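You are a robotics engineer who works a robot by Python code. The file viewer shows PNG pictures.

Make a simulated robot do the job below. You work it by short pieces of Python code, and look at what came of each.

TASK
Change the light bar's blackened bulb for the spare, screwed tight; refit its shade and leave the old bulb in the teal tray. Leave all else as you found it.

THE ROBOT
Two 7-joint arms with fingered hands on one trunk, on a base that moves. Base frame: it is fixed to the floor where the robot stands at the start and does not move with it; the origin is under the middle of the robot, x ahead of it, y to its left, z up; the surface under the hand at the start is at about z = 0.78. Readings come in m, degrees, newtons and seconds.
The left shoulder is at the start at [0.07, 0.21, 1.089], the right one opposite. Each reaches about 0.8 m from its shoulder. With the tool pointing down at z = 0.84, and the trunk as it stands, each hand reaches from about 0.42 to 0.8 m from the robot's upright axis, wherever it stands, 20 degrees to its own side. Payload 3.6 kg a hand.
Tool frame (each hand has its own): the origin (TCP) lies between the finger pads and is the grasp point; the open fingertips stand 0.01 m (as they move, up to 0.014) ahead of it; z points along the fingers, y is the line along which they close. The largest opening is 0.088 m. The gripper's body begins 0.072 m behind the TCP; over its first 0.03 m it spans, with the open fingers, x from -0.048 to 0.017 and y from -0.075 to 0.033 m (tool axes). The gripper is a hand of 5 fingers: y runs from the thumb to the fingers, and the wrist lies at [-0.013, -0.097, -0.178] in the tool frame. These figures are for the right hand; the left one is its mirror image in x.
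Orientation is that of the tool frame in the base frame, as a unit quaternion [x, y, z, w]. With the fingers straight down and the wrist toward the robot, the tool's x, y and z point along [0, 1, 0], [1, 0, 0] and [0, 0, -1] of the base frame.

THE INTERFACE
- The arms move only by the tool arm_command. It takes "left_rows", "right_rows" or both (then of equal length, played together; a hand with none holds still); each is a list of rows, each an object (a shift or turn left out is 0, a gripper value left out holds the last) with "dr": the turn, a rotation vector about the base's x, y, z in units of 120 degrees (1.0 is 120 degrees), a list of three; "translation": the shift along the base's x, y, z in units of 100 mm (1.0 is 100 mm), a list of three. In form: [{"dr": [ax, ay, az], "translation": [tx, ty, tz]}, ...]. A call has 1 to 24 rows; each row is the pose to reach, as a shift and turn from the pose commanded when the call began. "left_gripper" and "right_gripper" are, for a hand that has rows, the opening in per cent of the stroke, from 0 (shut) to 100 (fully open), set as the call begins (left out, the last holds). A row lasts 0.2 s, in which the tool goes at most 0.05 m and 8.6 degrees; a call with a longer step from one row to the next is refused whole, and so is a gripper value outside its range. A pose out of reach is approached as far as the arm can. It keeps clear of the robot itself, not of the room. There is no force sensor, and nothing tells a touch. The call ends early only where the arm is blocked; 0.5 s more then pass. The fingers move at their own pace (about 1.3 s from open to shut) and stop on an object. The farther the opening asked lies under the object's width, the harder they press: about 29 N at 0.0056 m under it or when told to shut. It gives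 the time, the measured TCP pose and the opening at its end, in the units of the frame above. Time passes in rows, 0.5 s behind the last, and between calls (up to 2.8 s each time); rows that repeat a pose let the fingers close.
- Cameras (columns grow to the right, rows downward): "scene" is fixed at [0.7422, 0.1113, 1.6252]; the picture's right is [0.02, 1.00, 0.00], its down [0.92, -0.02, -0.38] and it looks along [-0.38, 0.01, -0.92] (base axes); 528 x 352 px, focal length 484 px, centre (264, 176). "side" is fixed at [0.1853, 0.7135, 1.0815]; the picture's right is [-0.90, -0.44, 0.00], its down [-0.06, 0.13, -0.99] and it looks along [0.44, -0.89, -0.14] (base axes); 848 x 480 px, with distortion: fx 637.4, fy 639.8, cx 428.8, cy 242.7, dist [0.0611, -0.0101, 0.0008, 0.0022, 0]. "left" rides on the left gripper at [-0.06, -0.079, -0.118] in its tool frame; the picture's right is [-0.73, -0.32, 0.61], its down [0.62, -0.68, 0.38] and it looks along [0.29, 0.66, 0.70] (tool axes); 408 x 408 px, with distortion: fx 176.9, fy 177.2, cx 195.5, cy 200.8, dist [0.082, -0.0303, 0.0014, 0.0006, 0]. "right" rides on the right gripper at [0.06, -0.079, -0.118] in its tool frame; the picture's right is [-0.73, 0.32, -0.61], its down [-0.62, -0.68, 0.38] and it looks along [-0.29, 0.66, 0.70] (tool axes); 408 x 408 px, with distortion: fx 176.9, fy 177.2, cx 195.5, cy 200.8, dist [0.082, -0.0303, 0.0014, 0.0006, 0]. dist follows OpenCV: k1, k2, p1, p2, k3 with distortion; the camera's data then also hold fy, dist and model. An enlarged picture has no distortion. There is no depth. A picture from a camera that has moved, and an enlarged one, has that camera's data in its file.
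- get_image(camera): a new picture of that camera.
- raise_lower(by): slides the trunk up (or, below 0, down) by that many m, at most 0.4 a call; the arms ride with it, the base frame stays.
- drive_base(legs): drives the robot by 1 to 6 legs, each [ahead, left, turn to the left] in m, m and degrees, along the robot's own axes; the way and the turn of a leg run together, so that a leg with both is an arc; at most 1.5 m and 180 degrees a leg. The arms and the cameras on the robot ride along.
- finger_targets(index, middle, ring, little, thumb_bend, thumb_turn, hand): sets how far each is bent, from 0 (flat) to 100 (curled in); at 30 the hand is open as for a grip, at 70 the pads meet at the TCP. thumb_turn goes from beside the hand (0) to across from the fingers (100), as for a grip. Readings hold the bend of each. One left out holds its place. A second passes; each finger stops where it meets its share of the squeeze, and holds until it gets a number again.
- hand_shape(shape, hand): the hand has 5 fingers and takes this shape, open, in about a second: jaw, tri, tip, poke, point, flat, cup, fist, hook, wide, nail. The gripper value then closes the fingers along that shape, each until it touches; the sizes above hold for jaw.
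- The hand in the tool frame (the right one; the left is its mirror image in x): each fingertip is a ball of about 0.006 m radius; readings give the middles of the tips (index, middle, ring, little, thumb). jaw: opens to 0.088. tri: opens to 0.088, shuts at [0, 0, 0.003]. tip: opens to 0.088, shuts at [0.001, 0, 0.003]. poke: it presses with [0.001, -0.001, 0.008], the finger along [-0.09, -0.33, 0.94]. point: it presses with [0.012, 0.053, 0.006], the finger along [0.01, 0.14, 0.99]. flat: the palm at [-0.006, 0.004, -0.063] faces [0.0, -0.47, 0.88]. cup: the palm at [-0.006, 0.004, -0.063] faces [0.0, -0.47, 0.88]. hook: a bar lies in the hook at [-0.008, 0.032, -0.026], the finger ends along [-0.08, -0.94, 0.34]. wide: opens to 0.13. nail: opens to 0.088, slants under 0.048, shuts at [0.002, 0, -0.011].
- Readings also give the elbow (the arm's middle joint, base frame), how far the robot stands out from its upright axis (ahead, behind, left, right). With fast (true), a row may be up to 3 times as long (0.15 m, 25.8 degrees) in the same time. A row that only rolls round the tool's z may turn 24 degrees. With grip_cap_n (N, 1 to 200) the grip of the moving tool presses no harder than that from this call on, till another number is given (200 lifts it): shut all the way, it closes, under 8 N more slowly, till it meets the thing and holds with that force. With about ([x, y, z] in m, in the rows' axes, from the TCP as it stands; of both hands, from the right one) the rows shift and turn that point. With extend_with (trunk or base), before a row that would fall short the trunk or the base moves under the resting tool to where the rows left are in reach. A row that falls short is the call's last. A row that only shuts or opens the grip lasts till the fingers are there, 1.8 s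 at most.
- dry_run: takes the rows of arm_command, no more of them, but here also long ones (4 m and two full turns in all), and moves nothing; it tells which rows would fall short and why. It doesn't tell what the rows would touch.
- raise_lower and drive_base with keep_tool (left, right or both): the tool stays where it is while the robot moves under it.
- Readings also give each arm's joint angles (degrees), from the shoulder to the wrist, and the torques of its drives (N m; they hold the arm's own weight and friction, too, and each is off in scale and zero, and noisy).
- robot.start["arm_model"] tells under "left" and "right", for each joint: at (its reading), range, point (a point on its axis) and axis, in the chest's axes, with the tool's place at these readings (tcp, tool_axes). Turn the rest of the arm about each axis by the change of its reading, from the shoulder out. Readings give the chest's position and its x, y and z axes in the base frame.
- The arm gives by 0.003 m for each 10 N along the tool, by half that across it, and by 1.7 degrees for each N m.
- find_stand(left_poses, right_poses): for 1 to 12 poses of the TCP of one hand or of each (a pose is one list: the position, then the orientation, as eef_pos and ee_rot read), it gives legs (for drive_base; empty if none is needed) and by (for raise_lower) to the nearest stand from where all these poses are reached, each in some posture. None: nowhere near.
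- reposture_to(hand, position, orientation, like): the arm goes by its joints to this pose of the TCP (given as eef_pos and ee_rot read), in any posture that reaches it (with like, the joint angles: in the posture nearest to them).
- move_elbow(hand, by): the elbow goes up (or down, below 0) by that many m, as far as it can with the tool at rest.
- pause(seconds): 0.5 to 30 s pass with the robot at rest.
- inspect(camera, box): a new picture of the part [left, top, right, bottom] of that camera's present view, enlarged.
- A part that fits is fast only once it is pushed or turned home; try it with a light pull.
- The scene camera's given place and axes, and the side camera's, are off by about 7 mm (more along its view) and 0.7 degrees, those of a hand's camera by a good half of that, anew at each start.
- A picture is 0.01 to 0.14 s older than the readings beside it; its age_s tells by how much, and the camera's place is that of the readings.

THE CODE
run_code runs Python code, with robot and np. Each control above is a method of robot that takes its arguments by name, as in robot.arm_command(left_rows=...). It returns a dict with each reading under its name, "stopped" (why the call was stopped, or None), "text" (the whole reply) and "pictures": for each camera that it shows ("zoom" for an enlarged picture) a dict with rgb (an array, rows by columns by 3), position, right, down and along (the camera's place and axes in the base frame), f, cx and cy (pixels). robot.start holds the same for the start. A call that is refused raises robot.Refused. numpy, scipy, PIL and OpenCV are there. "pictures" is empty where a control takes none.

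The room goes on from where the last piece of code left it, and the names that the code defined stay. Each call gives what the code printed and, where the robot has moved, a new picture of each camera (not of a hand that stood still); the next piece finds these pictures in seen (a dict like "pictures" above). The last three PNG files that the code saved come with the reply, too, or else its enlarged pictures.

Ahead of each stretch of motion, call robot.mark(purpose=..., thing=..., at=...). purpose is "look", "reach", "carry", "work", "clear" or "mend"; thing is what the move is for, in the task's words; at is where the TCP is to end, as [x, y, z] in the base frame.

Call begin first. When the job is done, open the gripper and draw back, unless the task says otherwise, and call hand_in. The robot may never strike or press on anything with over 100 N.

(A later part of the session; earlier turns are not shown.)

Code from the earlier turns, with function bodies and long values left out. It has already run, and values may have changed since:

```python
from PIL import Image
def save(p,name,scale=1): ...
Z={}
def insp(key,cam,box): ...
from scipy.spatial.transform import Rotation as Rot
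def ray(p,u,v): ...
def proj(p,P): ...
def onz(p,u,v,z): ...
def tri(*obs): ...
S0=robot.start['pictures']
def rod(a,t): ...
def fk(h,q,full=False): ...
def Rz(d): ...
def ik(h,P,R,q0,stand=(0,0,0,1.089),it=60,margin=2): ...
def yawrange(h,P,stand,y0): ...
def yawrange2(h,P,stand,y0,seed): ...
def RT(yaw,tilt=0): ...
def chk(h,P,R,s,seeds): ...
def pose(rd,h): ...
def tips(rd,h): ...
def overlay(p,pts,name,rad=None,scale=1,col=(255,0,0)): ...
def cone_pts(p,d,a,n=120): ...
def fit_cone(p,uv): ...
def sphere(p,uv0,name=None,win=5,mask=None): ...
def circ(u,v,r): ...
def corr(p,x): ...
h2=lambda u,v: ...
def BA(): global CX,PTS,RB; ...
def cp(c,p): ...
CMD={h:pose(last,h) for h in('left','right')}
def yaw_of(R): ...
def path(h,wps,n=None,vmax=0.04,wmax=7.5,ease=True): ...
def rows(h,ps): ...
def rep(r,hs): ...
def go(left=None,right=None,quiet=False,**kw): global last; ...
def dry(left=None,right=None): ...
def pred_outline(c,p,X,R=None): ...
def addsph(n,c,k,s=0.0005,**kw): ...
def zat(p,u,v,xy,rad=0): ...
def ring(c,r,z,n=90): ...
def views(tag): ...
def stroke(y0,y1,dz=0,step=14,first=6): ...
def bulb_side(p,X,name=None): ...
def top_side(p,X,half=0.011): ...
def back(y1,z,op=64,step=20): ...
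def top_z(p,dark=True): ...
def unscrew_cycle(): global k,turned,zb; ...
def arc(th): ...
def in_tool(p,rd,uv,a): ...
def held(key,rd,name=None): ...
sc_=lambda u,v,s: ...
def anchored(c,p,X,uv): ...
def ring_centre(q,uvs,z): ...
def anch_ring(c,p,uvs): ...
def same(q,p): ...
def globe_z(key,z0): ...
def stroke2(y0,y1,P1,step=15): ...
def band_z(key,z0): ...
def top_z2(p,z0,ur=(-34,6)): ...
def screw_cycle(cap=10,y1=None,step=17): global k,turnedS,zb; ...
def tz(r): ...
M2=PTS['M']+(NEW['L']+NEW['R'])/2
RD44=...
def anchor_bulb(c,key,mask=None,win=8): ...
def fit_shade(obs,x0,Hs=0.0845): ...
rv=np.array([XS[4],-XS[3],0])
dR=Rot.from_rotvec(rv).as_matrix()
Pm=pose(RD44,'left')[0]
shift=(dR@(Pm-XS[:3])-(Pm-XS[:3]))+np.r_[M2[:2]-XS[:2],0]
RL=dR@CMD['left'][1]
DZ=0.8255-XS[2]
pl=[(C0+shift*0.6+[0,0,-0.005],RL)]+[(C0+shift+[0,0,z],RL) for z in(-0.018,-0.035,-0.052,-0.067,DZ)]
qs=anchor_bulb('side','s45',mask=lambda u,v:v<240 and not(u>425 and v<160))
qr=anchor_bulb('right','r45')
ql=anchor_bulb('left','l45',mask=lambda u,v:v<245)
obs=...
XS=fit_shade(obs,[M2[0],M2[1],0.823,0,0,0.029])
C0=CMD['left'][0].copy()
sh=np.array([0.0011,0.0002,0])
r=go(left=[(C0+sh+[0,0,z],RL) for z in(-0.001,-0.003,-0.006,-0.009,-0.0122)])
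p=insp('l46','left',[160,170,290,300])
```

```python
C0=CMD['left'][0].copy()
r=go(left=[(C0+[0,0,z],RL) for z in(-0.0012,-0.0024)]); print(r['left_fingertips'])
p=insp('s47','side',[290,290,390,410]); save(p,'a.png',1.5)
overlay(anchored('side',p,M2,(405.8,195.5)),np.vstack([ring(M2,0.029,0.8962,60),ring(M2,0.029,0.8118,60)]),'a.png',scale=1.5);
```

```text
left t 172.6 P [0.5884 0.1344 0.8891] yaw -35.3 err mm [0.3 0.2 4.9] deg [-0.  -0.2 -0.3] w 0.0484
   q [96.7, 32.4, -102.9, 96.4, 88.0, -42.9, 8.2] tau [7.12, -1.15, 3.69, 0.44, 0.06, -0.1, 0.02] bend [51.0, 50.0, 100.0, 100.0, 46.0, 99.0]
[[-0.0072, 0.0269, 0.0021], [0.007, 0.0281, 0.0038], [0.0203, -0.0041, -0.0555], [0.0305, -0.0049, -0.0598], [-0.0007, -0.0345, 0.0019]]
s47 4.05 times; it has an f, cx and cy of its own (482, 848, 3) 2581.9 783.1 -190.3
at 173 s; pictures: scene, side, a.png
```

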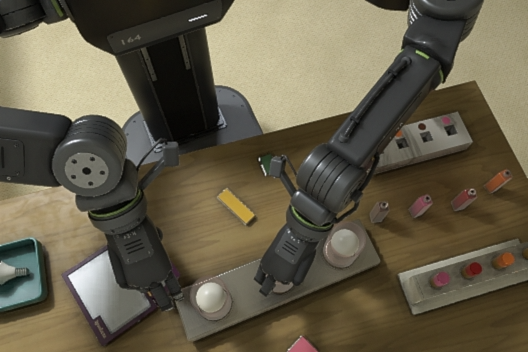

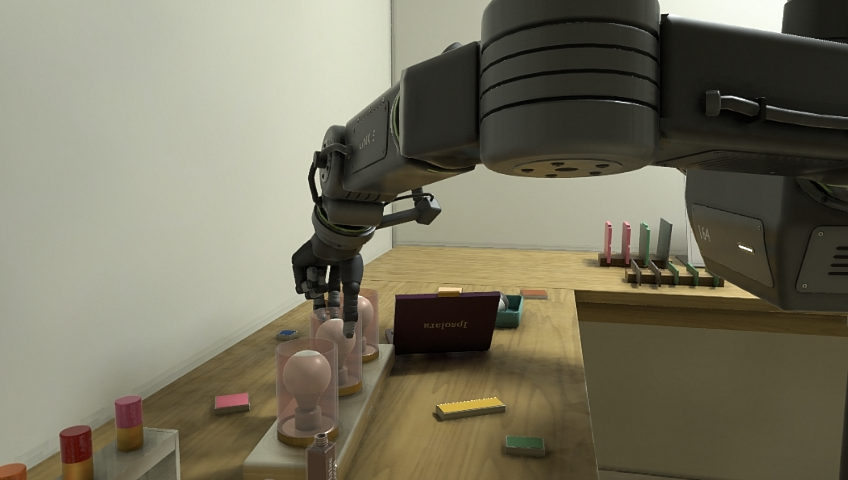

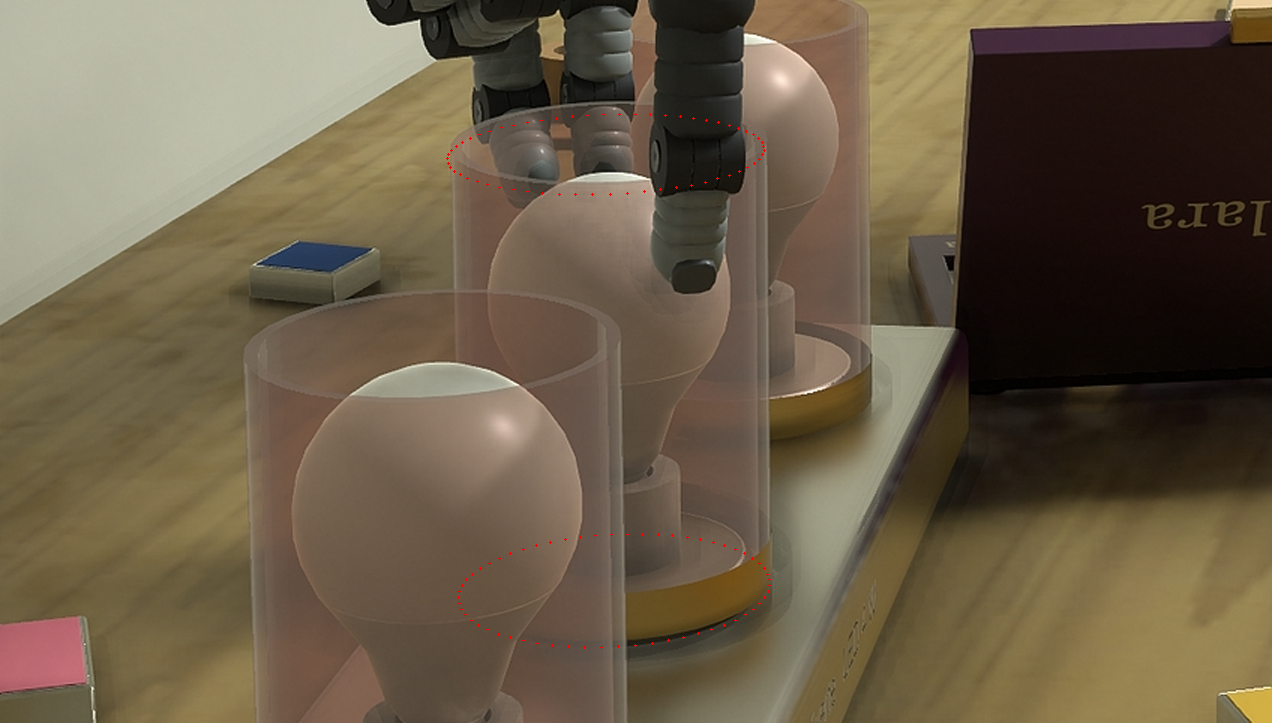

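```python
p=insp('s47z','side',[318,365,378,402]); save(p,'a.png',1.5)
def crop(k,b,s): return Image.fromarray(Z[k]['rgb'][b[1]:b[3],b[0]:b[2]]).resize((int((b[2]-b[0])*s),int((b[3]-b[1])*s)),Image.LANCZOS)
im=Image.new('RGB',(1500,1000))
im.paste(crop('s20k',(410,300,550,480),3.5),(0,0)); im.paste(crop('s45',(400,320,540,450),3.5),(500,0)); im.paste(crop('s_mid',(430,290,570,420),3.5),(1000,0))
im.paste(crop('s4',(430,290,570,420),3.5),(1000,500)); im.paste(crop('s47',(400,320,540,450),3.5),(500,500)); im.save('b.png')
a=insp('l47z','left',[205,205,280,290]); b=insp('r47z','right',[0,150,80,215])
Image.fromarray(np.hstack([a['rgb'],b['rgb']])).resize((1632,816),Image.LANCZOS).save('c.png')
```

```text
s47z 13.14 times; it has an f, cx and cy of its own (482, 848, 3) 8374.2 1482.6 -1594.5
l47z 4.90 times; it has an f, cx and cy of its own (408, 408, 3) 867.6 -22.6 -20.0
r47z 5.53 times; it has an f, cx and cy of its own (408, 408, 3) 978.2 1027.6 302.2
at 173 s; pictures: a.png, b.png, c.png
```

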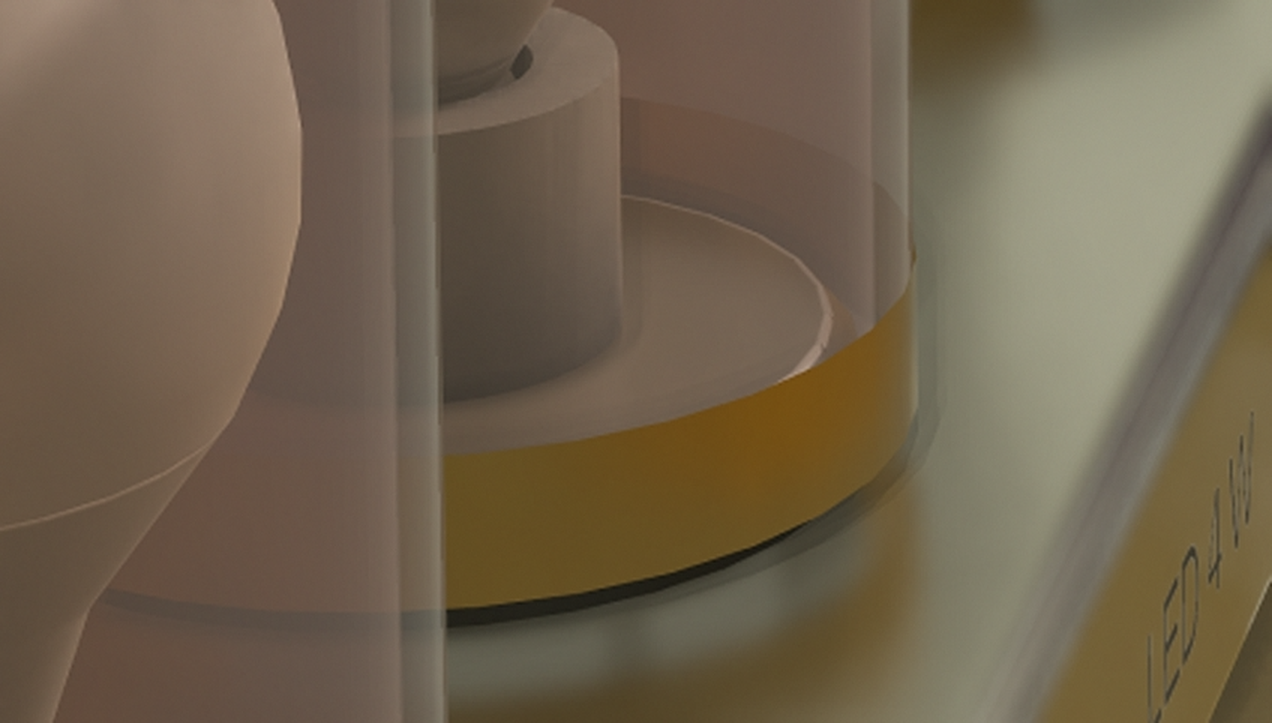

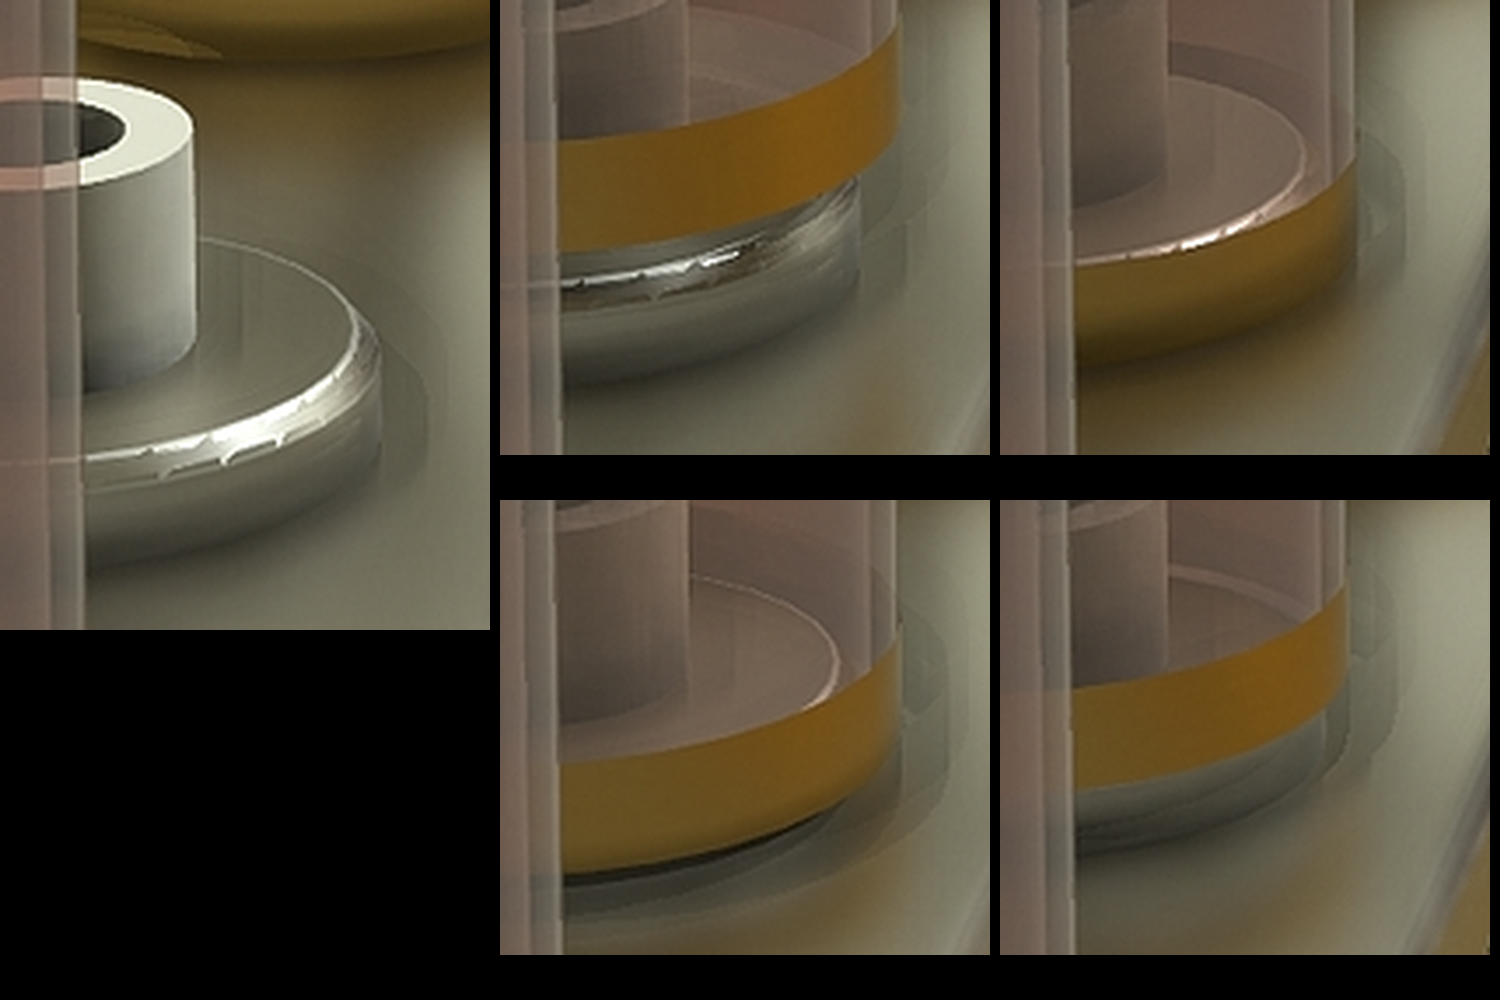

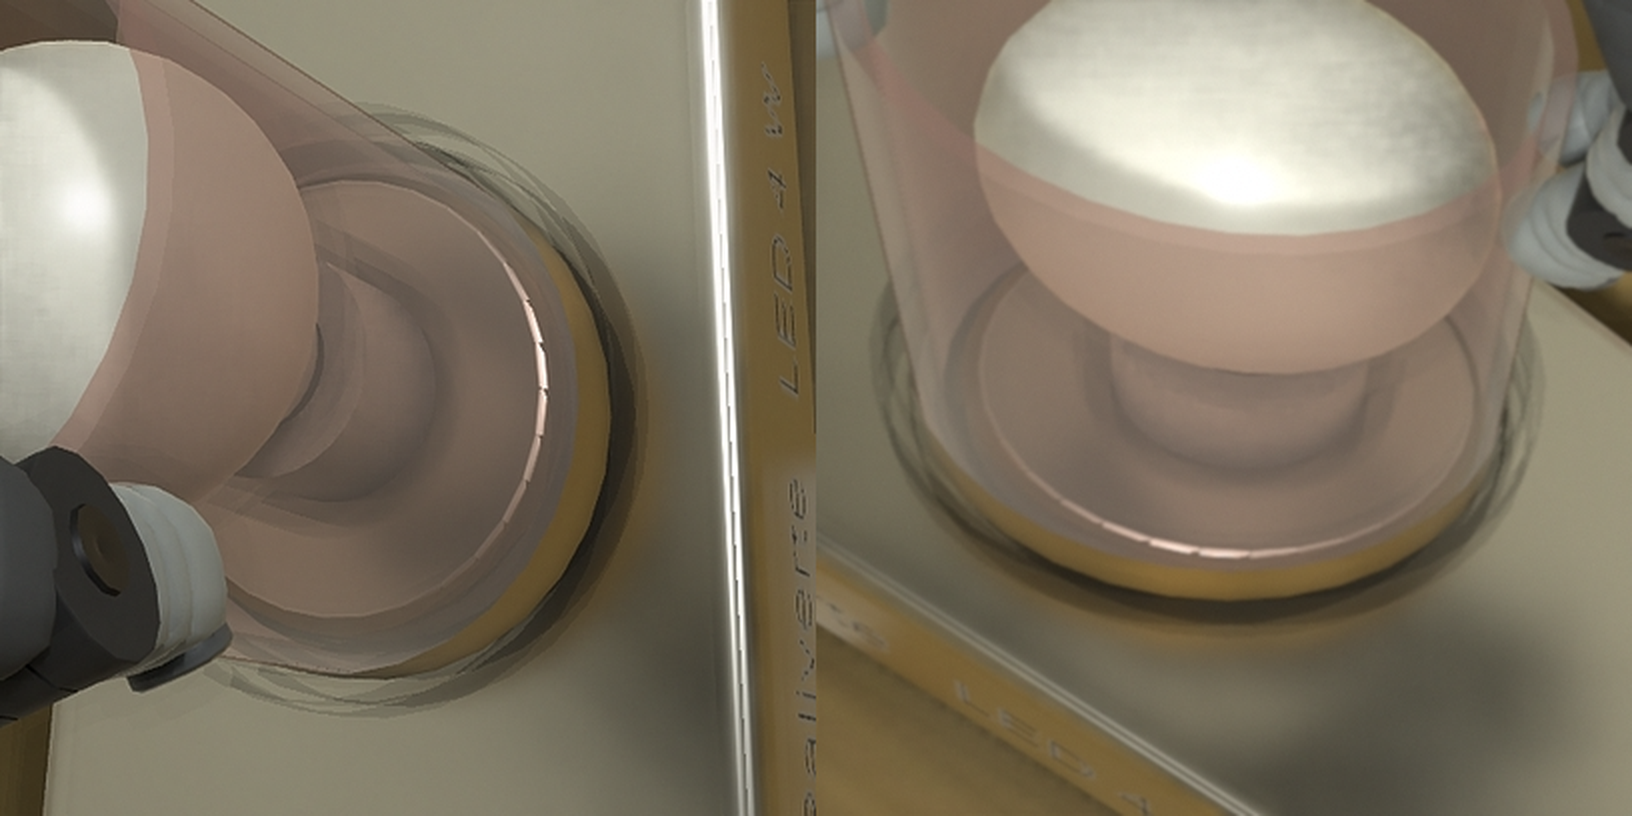

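```python
robot.mark(purpose='work',thing="press the shade home",at=[M2[0],M2[1],0.885])
C0=CMD['left'][0].copy()
r=go(left=[(C0+[0,0,z],RL) for z in(-0.0012,-0.0024,-0.0035)]); print(r['left_fingertips'])
p=insp('s48z','side',[318,365,378,402]); save(p,'b.png',1.2)
p=insp('s48','side',[290,290,390,410])
overlay(anchored('side',p,M2,(405.8,195.5)),np.vstack([ring(M2,0.029,0.8962,60),ring(M2,0.029,0.8118,60)]),'a.png',scale=1.5);
```

```text
left t 173.3 P [0.589  0.135  0.8876] yaw -35.3 err mm [0.9 0.8 6.9] deg [-0.1 -0.3 -0.3] w 0.0486
   q [96.5, 32.5, -102.9, 96.3, 87.9, -42.8, 8.1] tau [5.82, -0.5, 2.82, 0.27, 0.03, -0.19, -0.07] bend [51.0, 51.0, 100.0, 100.0, 46.0, 99.0]
[[-0.0072, 0.0269, 0.0021], [0.0067, 0.0267, 0.0029], [0.0203, -0.0041, -0.0555], [0.0305, -0.0049, -0.0598], [-0.0002, -0.0355, 0.0019]]
s48z 13.14 times; it has an f, cx and cy of its own (482, 848, 3) 8374.2 1482.6 -1594.5
s48 4.05 times; it has an f, cx and cy of its own (482, 848, 3) 2581.9 783.1 -190.3
at 173 s; pictures: scene, side, b.png, a.png
```

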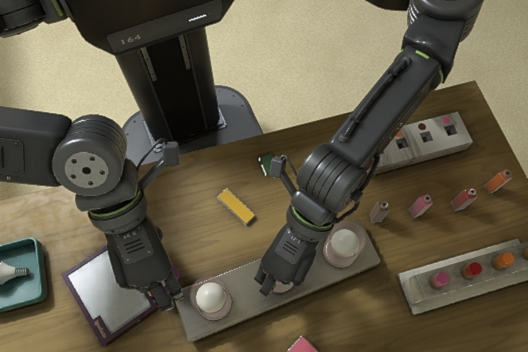

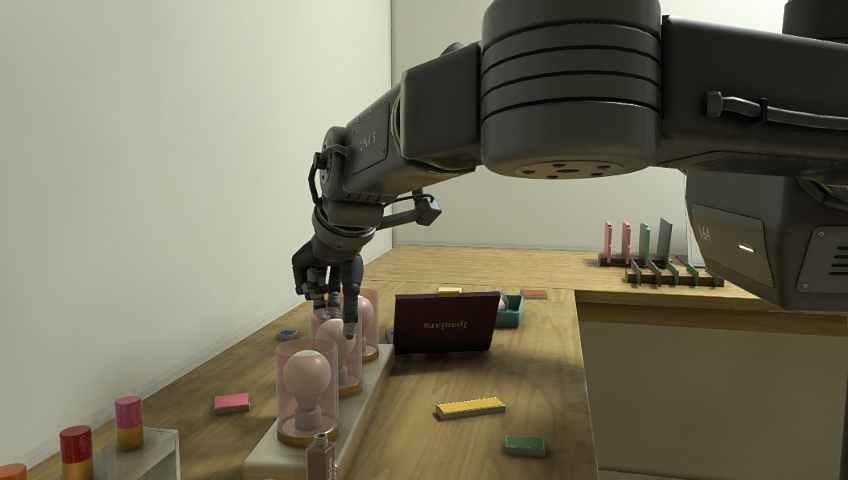

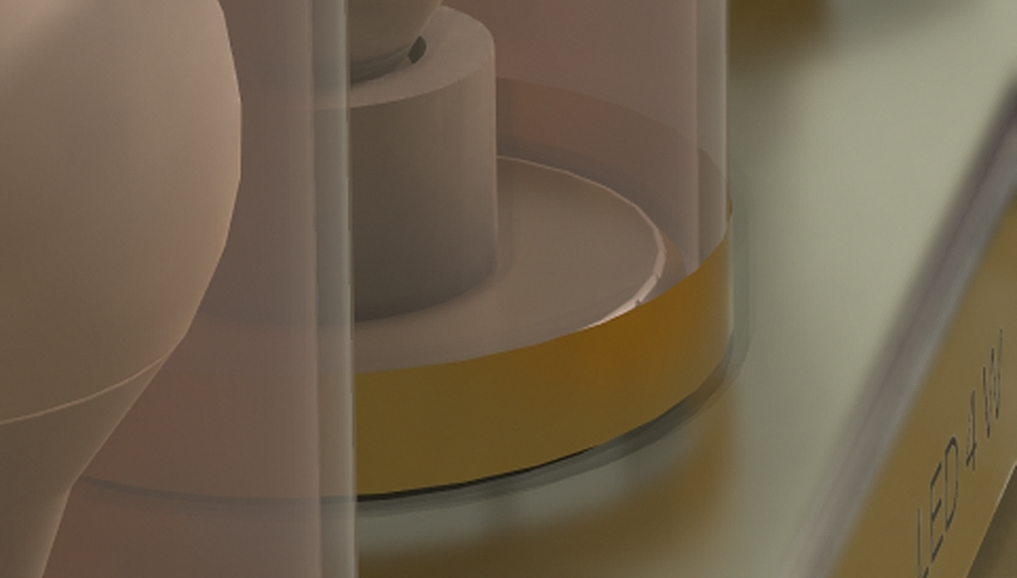

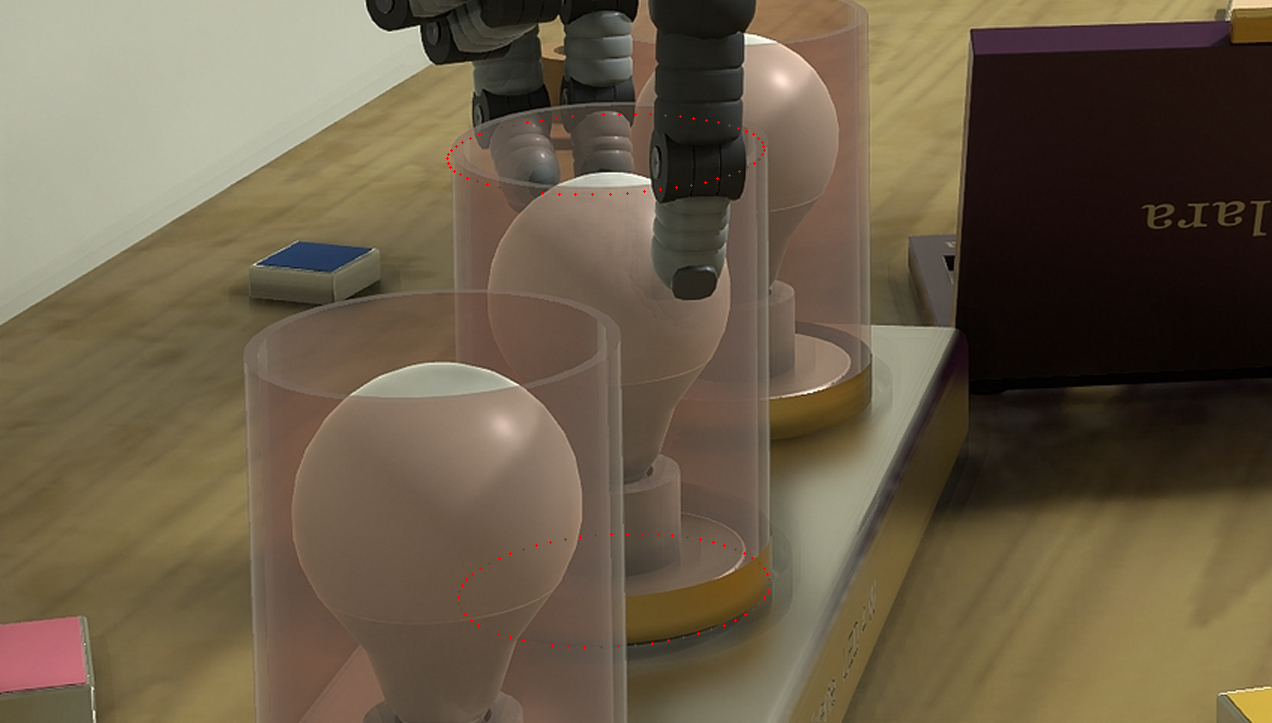

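```python
C0=CMD['left'][0].copy()
r=go(left=[(C0+[0,0,z],RL) for z in(-0.0013,-0.0027,-0.004)]); print(r['left_fingertips'])
p=insp('s49z','side',[318,365,378,402]); save(p,'b.png',1.2)
p=insp('s49','side',[290,290,390,410])
overlay(anchored('side',p,M2,(405.8,195.5)),np.vstack([ring(M2,0.029,0.8962,60),ring(M2,0.029,0.8118,60)]),'a.png',scale=1.5);
```

```text
left t 174.3 P [0.5892 0.1342 0.8832] yaw -35.3 err mm [1.1 0.  6.5] deg [-0.  -0.2 -0.3] w 0.0481
   q [96.9, 32.0, -104.2, 95.9, 88.2, -41.7, 8.0] tau [5.68, -0.14, 1.52, 0.34, -0.07, -0.81, -0.08] bend [50.0, 50.0, 100.0, 100.0, 47.0, 99.0]
[[-0.0069, 0.0277, 0.0041], [0.0072, 0.0283, 0.0033], [0.0203, -0.0041, -0.0555], [0.0305, -0.0049, -0.0598], [-0.0009, -0.0346, 0.0021]]
s49z 13.14 times; it has an f, cx and cy of its own (482, 848, 3) 8374.2 1482.6 -1594.5
s49 4.05 times; it has an f, cx and cy of its own (482, 848, 3) 2581.9 783.1 -190.3
at 174 s; pictures: scene, left, side, b.png, a.png
```

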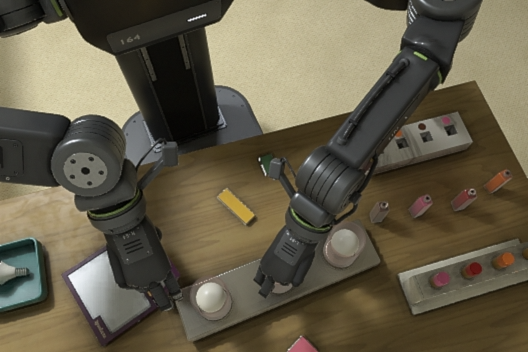

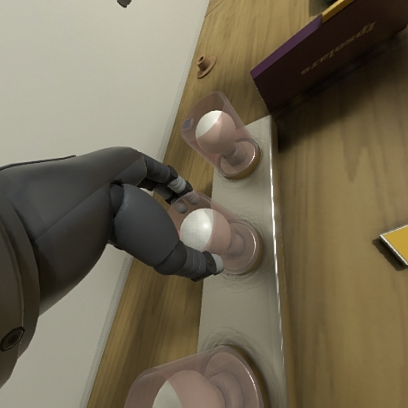

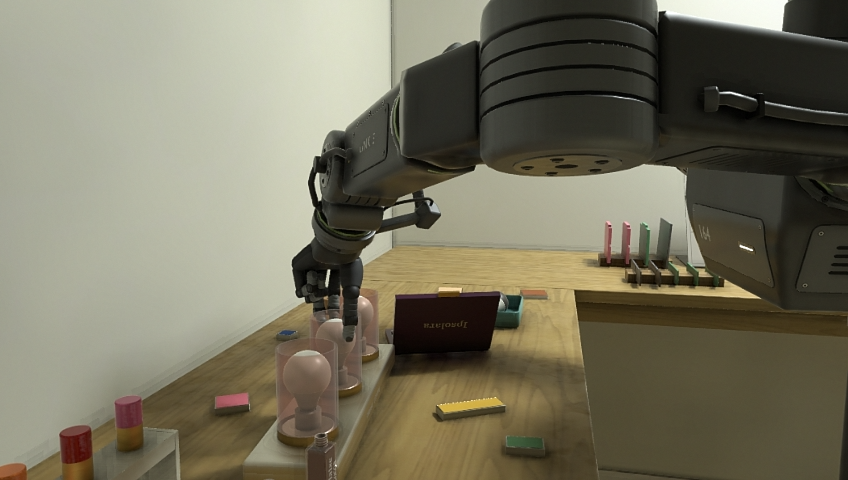

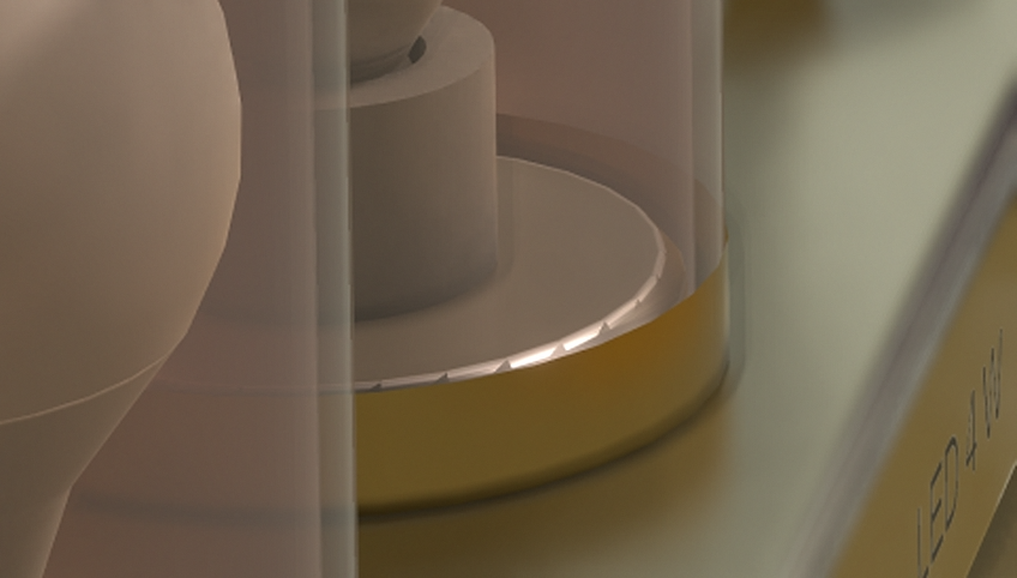

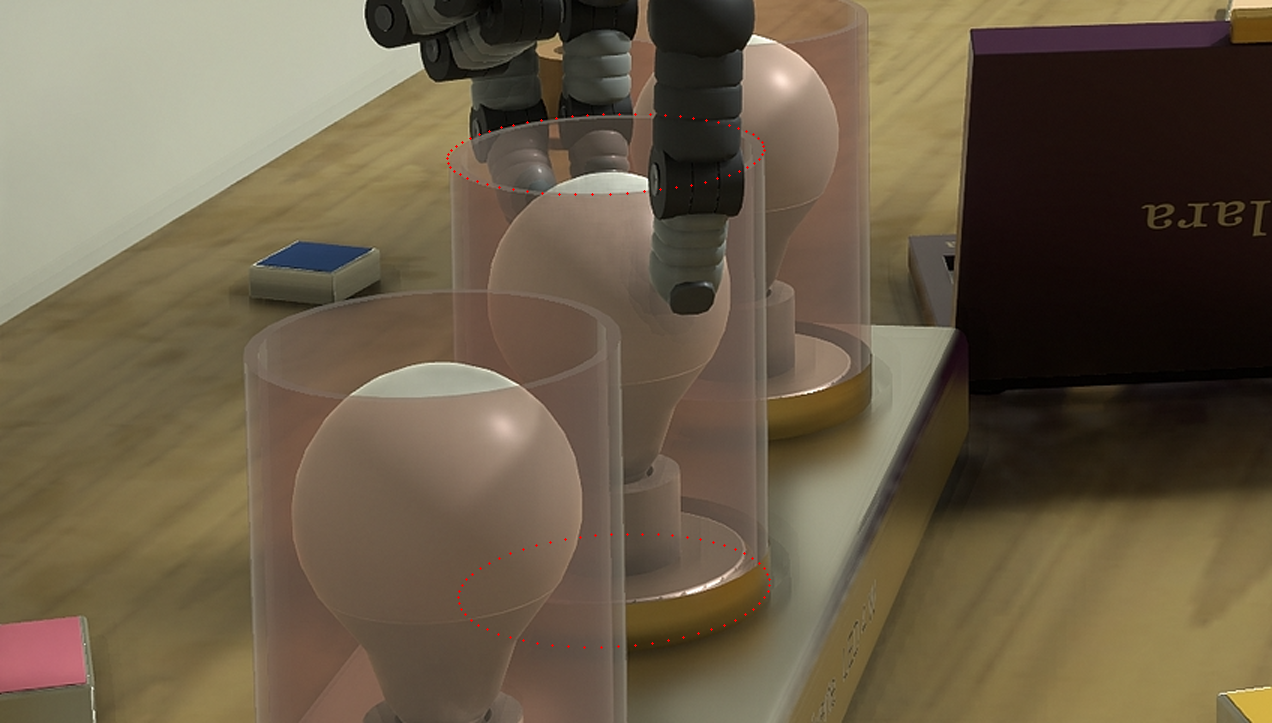

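```python
C0=CMD['left'][0].copy(); END=np.array([0.50,0.30,1.04])
robot.mark(purpose='clear',thing="the shade",at=END.tolist())
first=[(C0+[0,0,z],RL) for z in(0.0015,0.003,0.005,0.016,0.036)]
keep=CMD['left']; CMD['left']=first[-1]
rest=path('left',[(C0+[-0.01,0.02,0.095],RT(-33)),(END,RT(-20))],vmax=0.04); CMD['left']=keep
r=go(left=first+rest,left_gripper=100)
p=insp('s50','side',[270,290,400,420]); Image.fromarray(np.vstack([Z['s_mid']['rgb'],p['rgb']])).save('a.png')
p=insp('sc50','scene',[160,200,390,352])
g=robot.get_image(camera='scene')['pictures']['scene']; Image.fromarray(np.hstack([S0['scene']['rgb'],g['rgb']])).resize((1584,528),Image.LANCZOS).save('b.png')
a=insp('sc50m','scene',[235,243,323,302]); b=insp('sc50t','scene',[0,230,88,320]); Image.fromarray(np.hstack([a['rgb'],b['rgb']])).save('c.png')
print(r['right_width'],r['left_width'])
```

```text
left t 177.8 P [0.5025 0.2998 1.0395] yaw -20.5 err mm [ 2.5 -0.2 -0.5] deg [ 0.1 -0.1 -0.5] w 0.0822
   q [112.5, 58.9, -95.4, 102.1, 103.3, -63.8, 1.4] tau [6.95, -2.76, 5.75, -1.18, -0.02, 0.3, -0.02] bend [30.0, 30.0, 95.0, 96.0, 35.0, 97.0]
s50 3.74 times; it has an f, cx and cy of its own (482, 848, 3) 2385.2 774.2 -175.9
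sc50 2.30 times; it has an f, cx and cy of its own (352, 528, 3) 1110.1 238.7 -52.0
sc50m 5.97 times; it has an f, cx and cy of its own (352, 528, 3) 2884.9 174.5 -399.7
sc50t 3.91 times; it has an f, cx and cy of its own (352, 528, 3) 1891.2 1032.5 -211.2
0.0686 0.0822
at 178 s; pictures: scene, left, side, a.png, b.png, c.png
```

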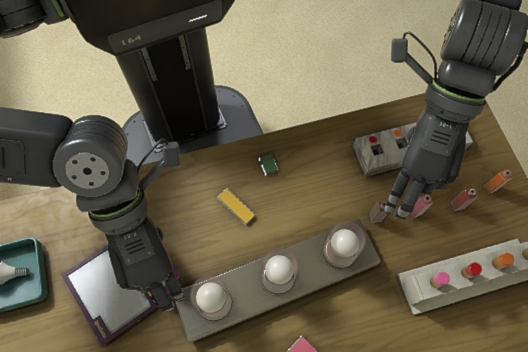

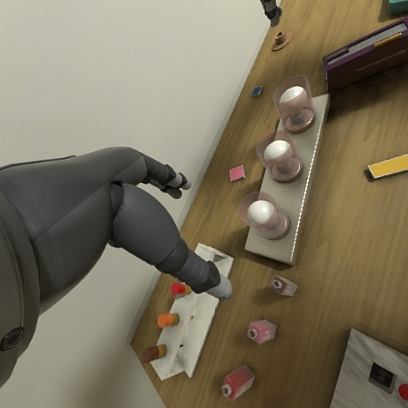

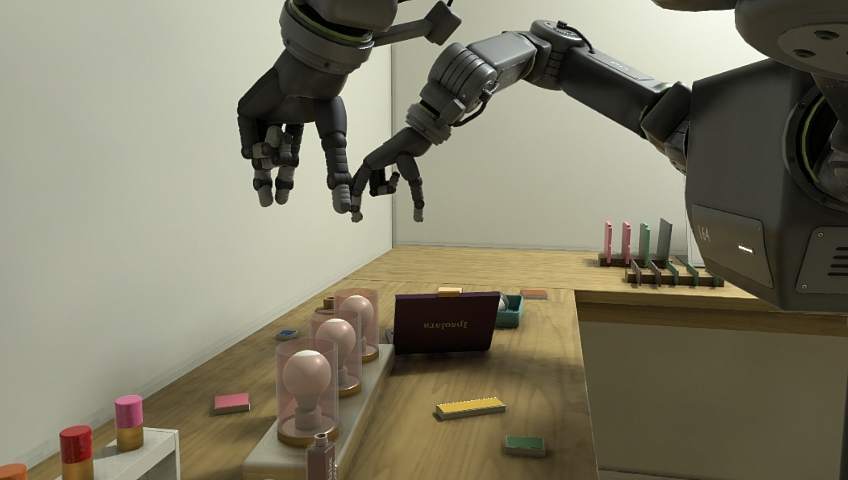

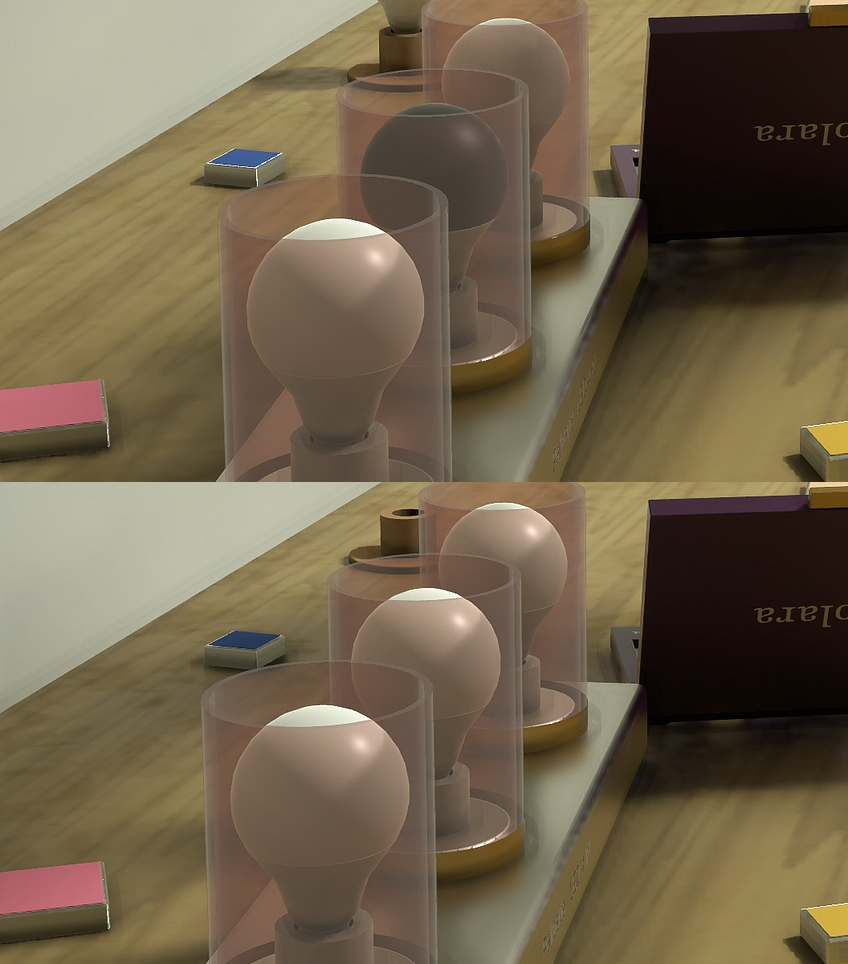

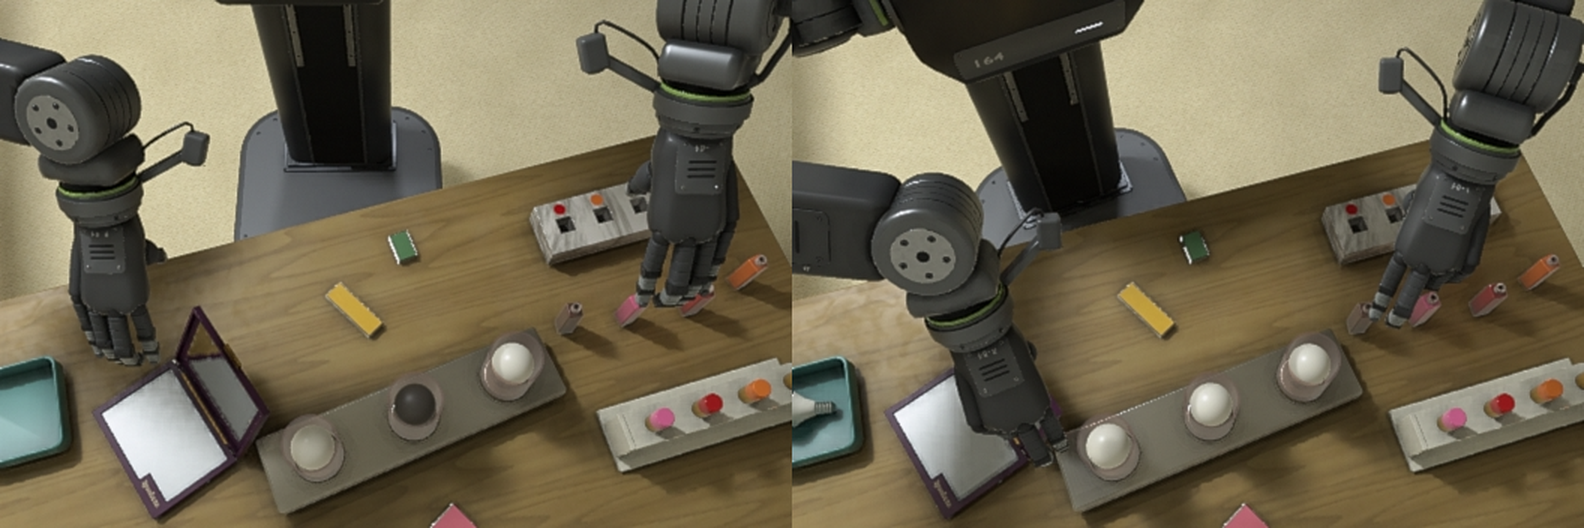

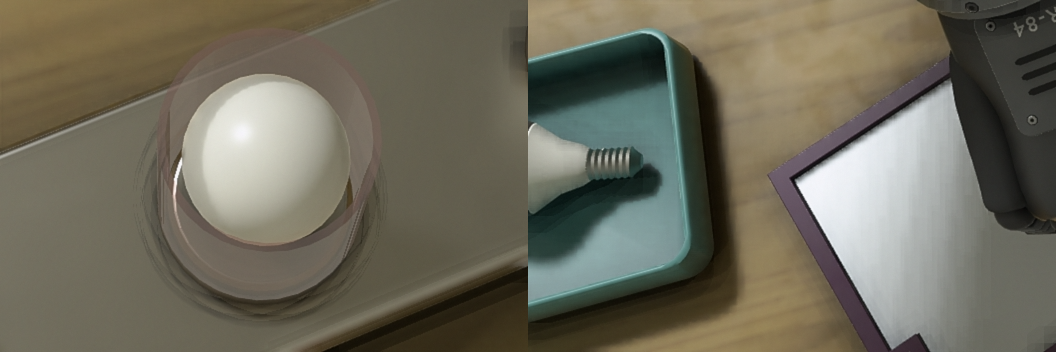

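Request:
hand_in()

```text
Handed in.
```

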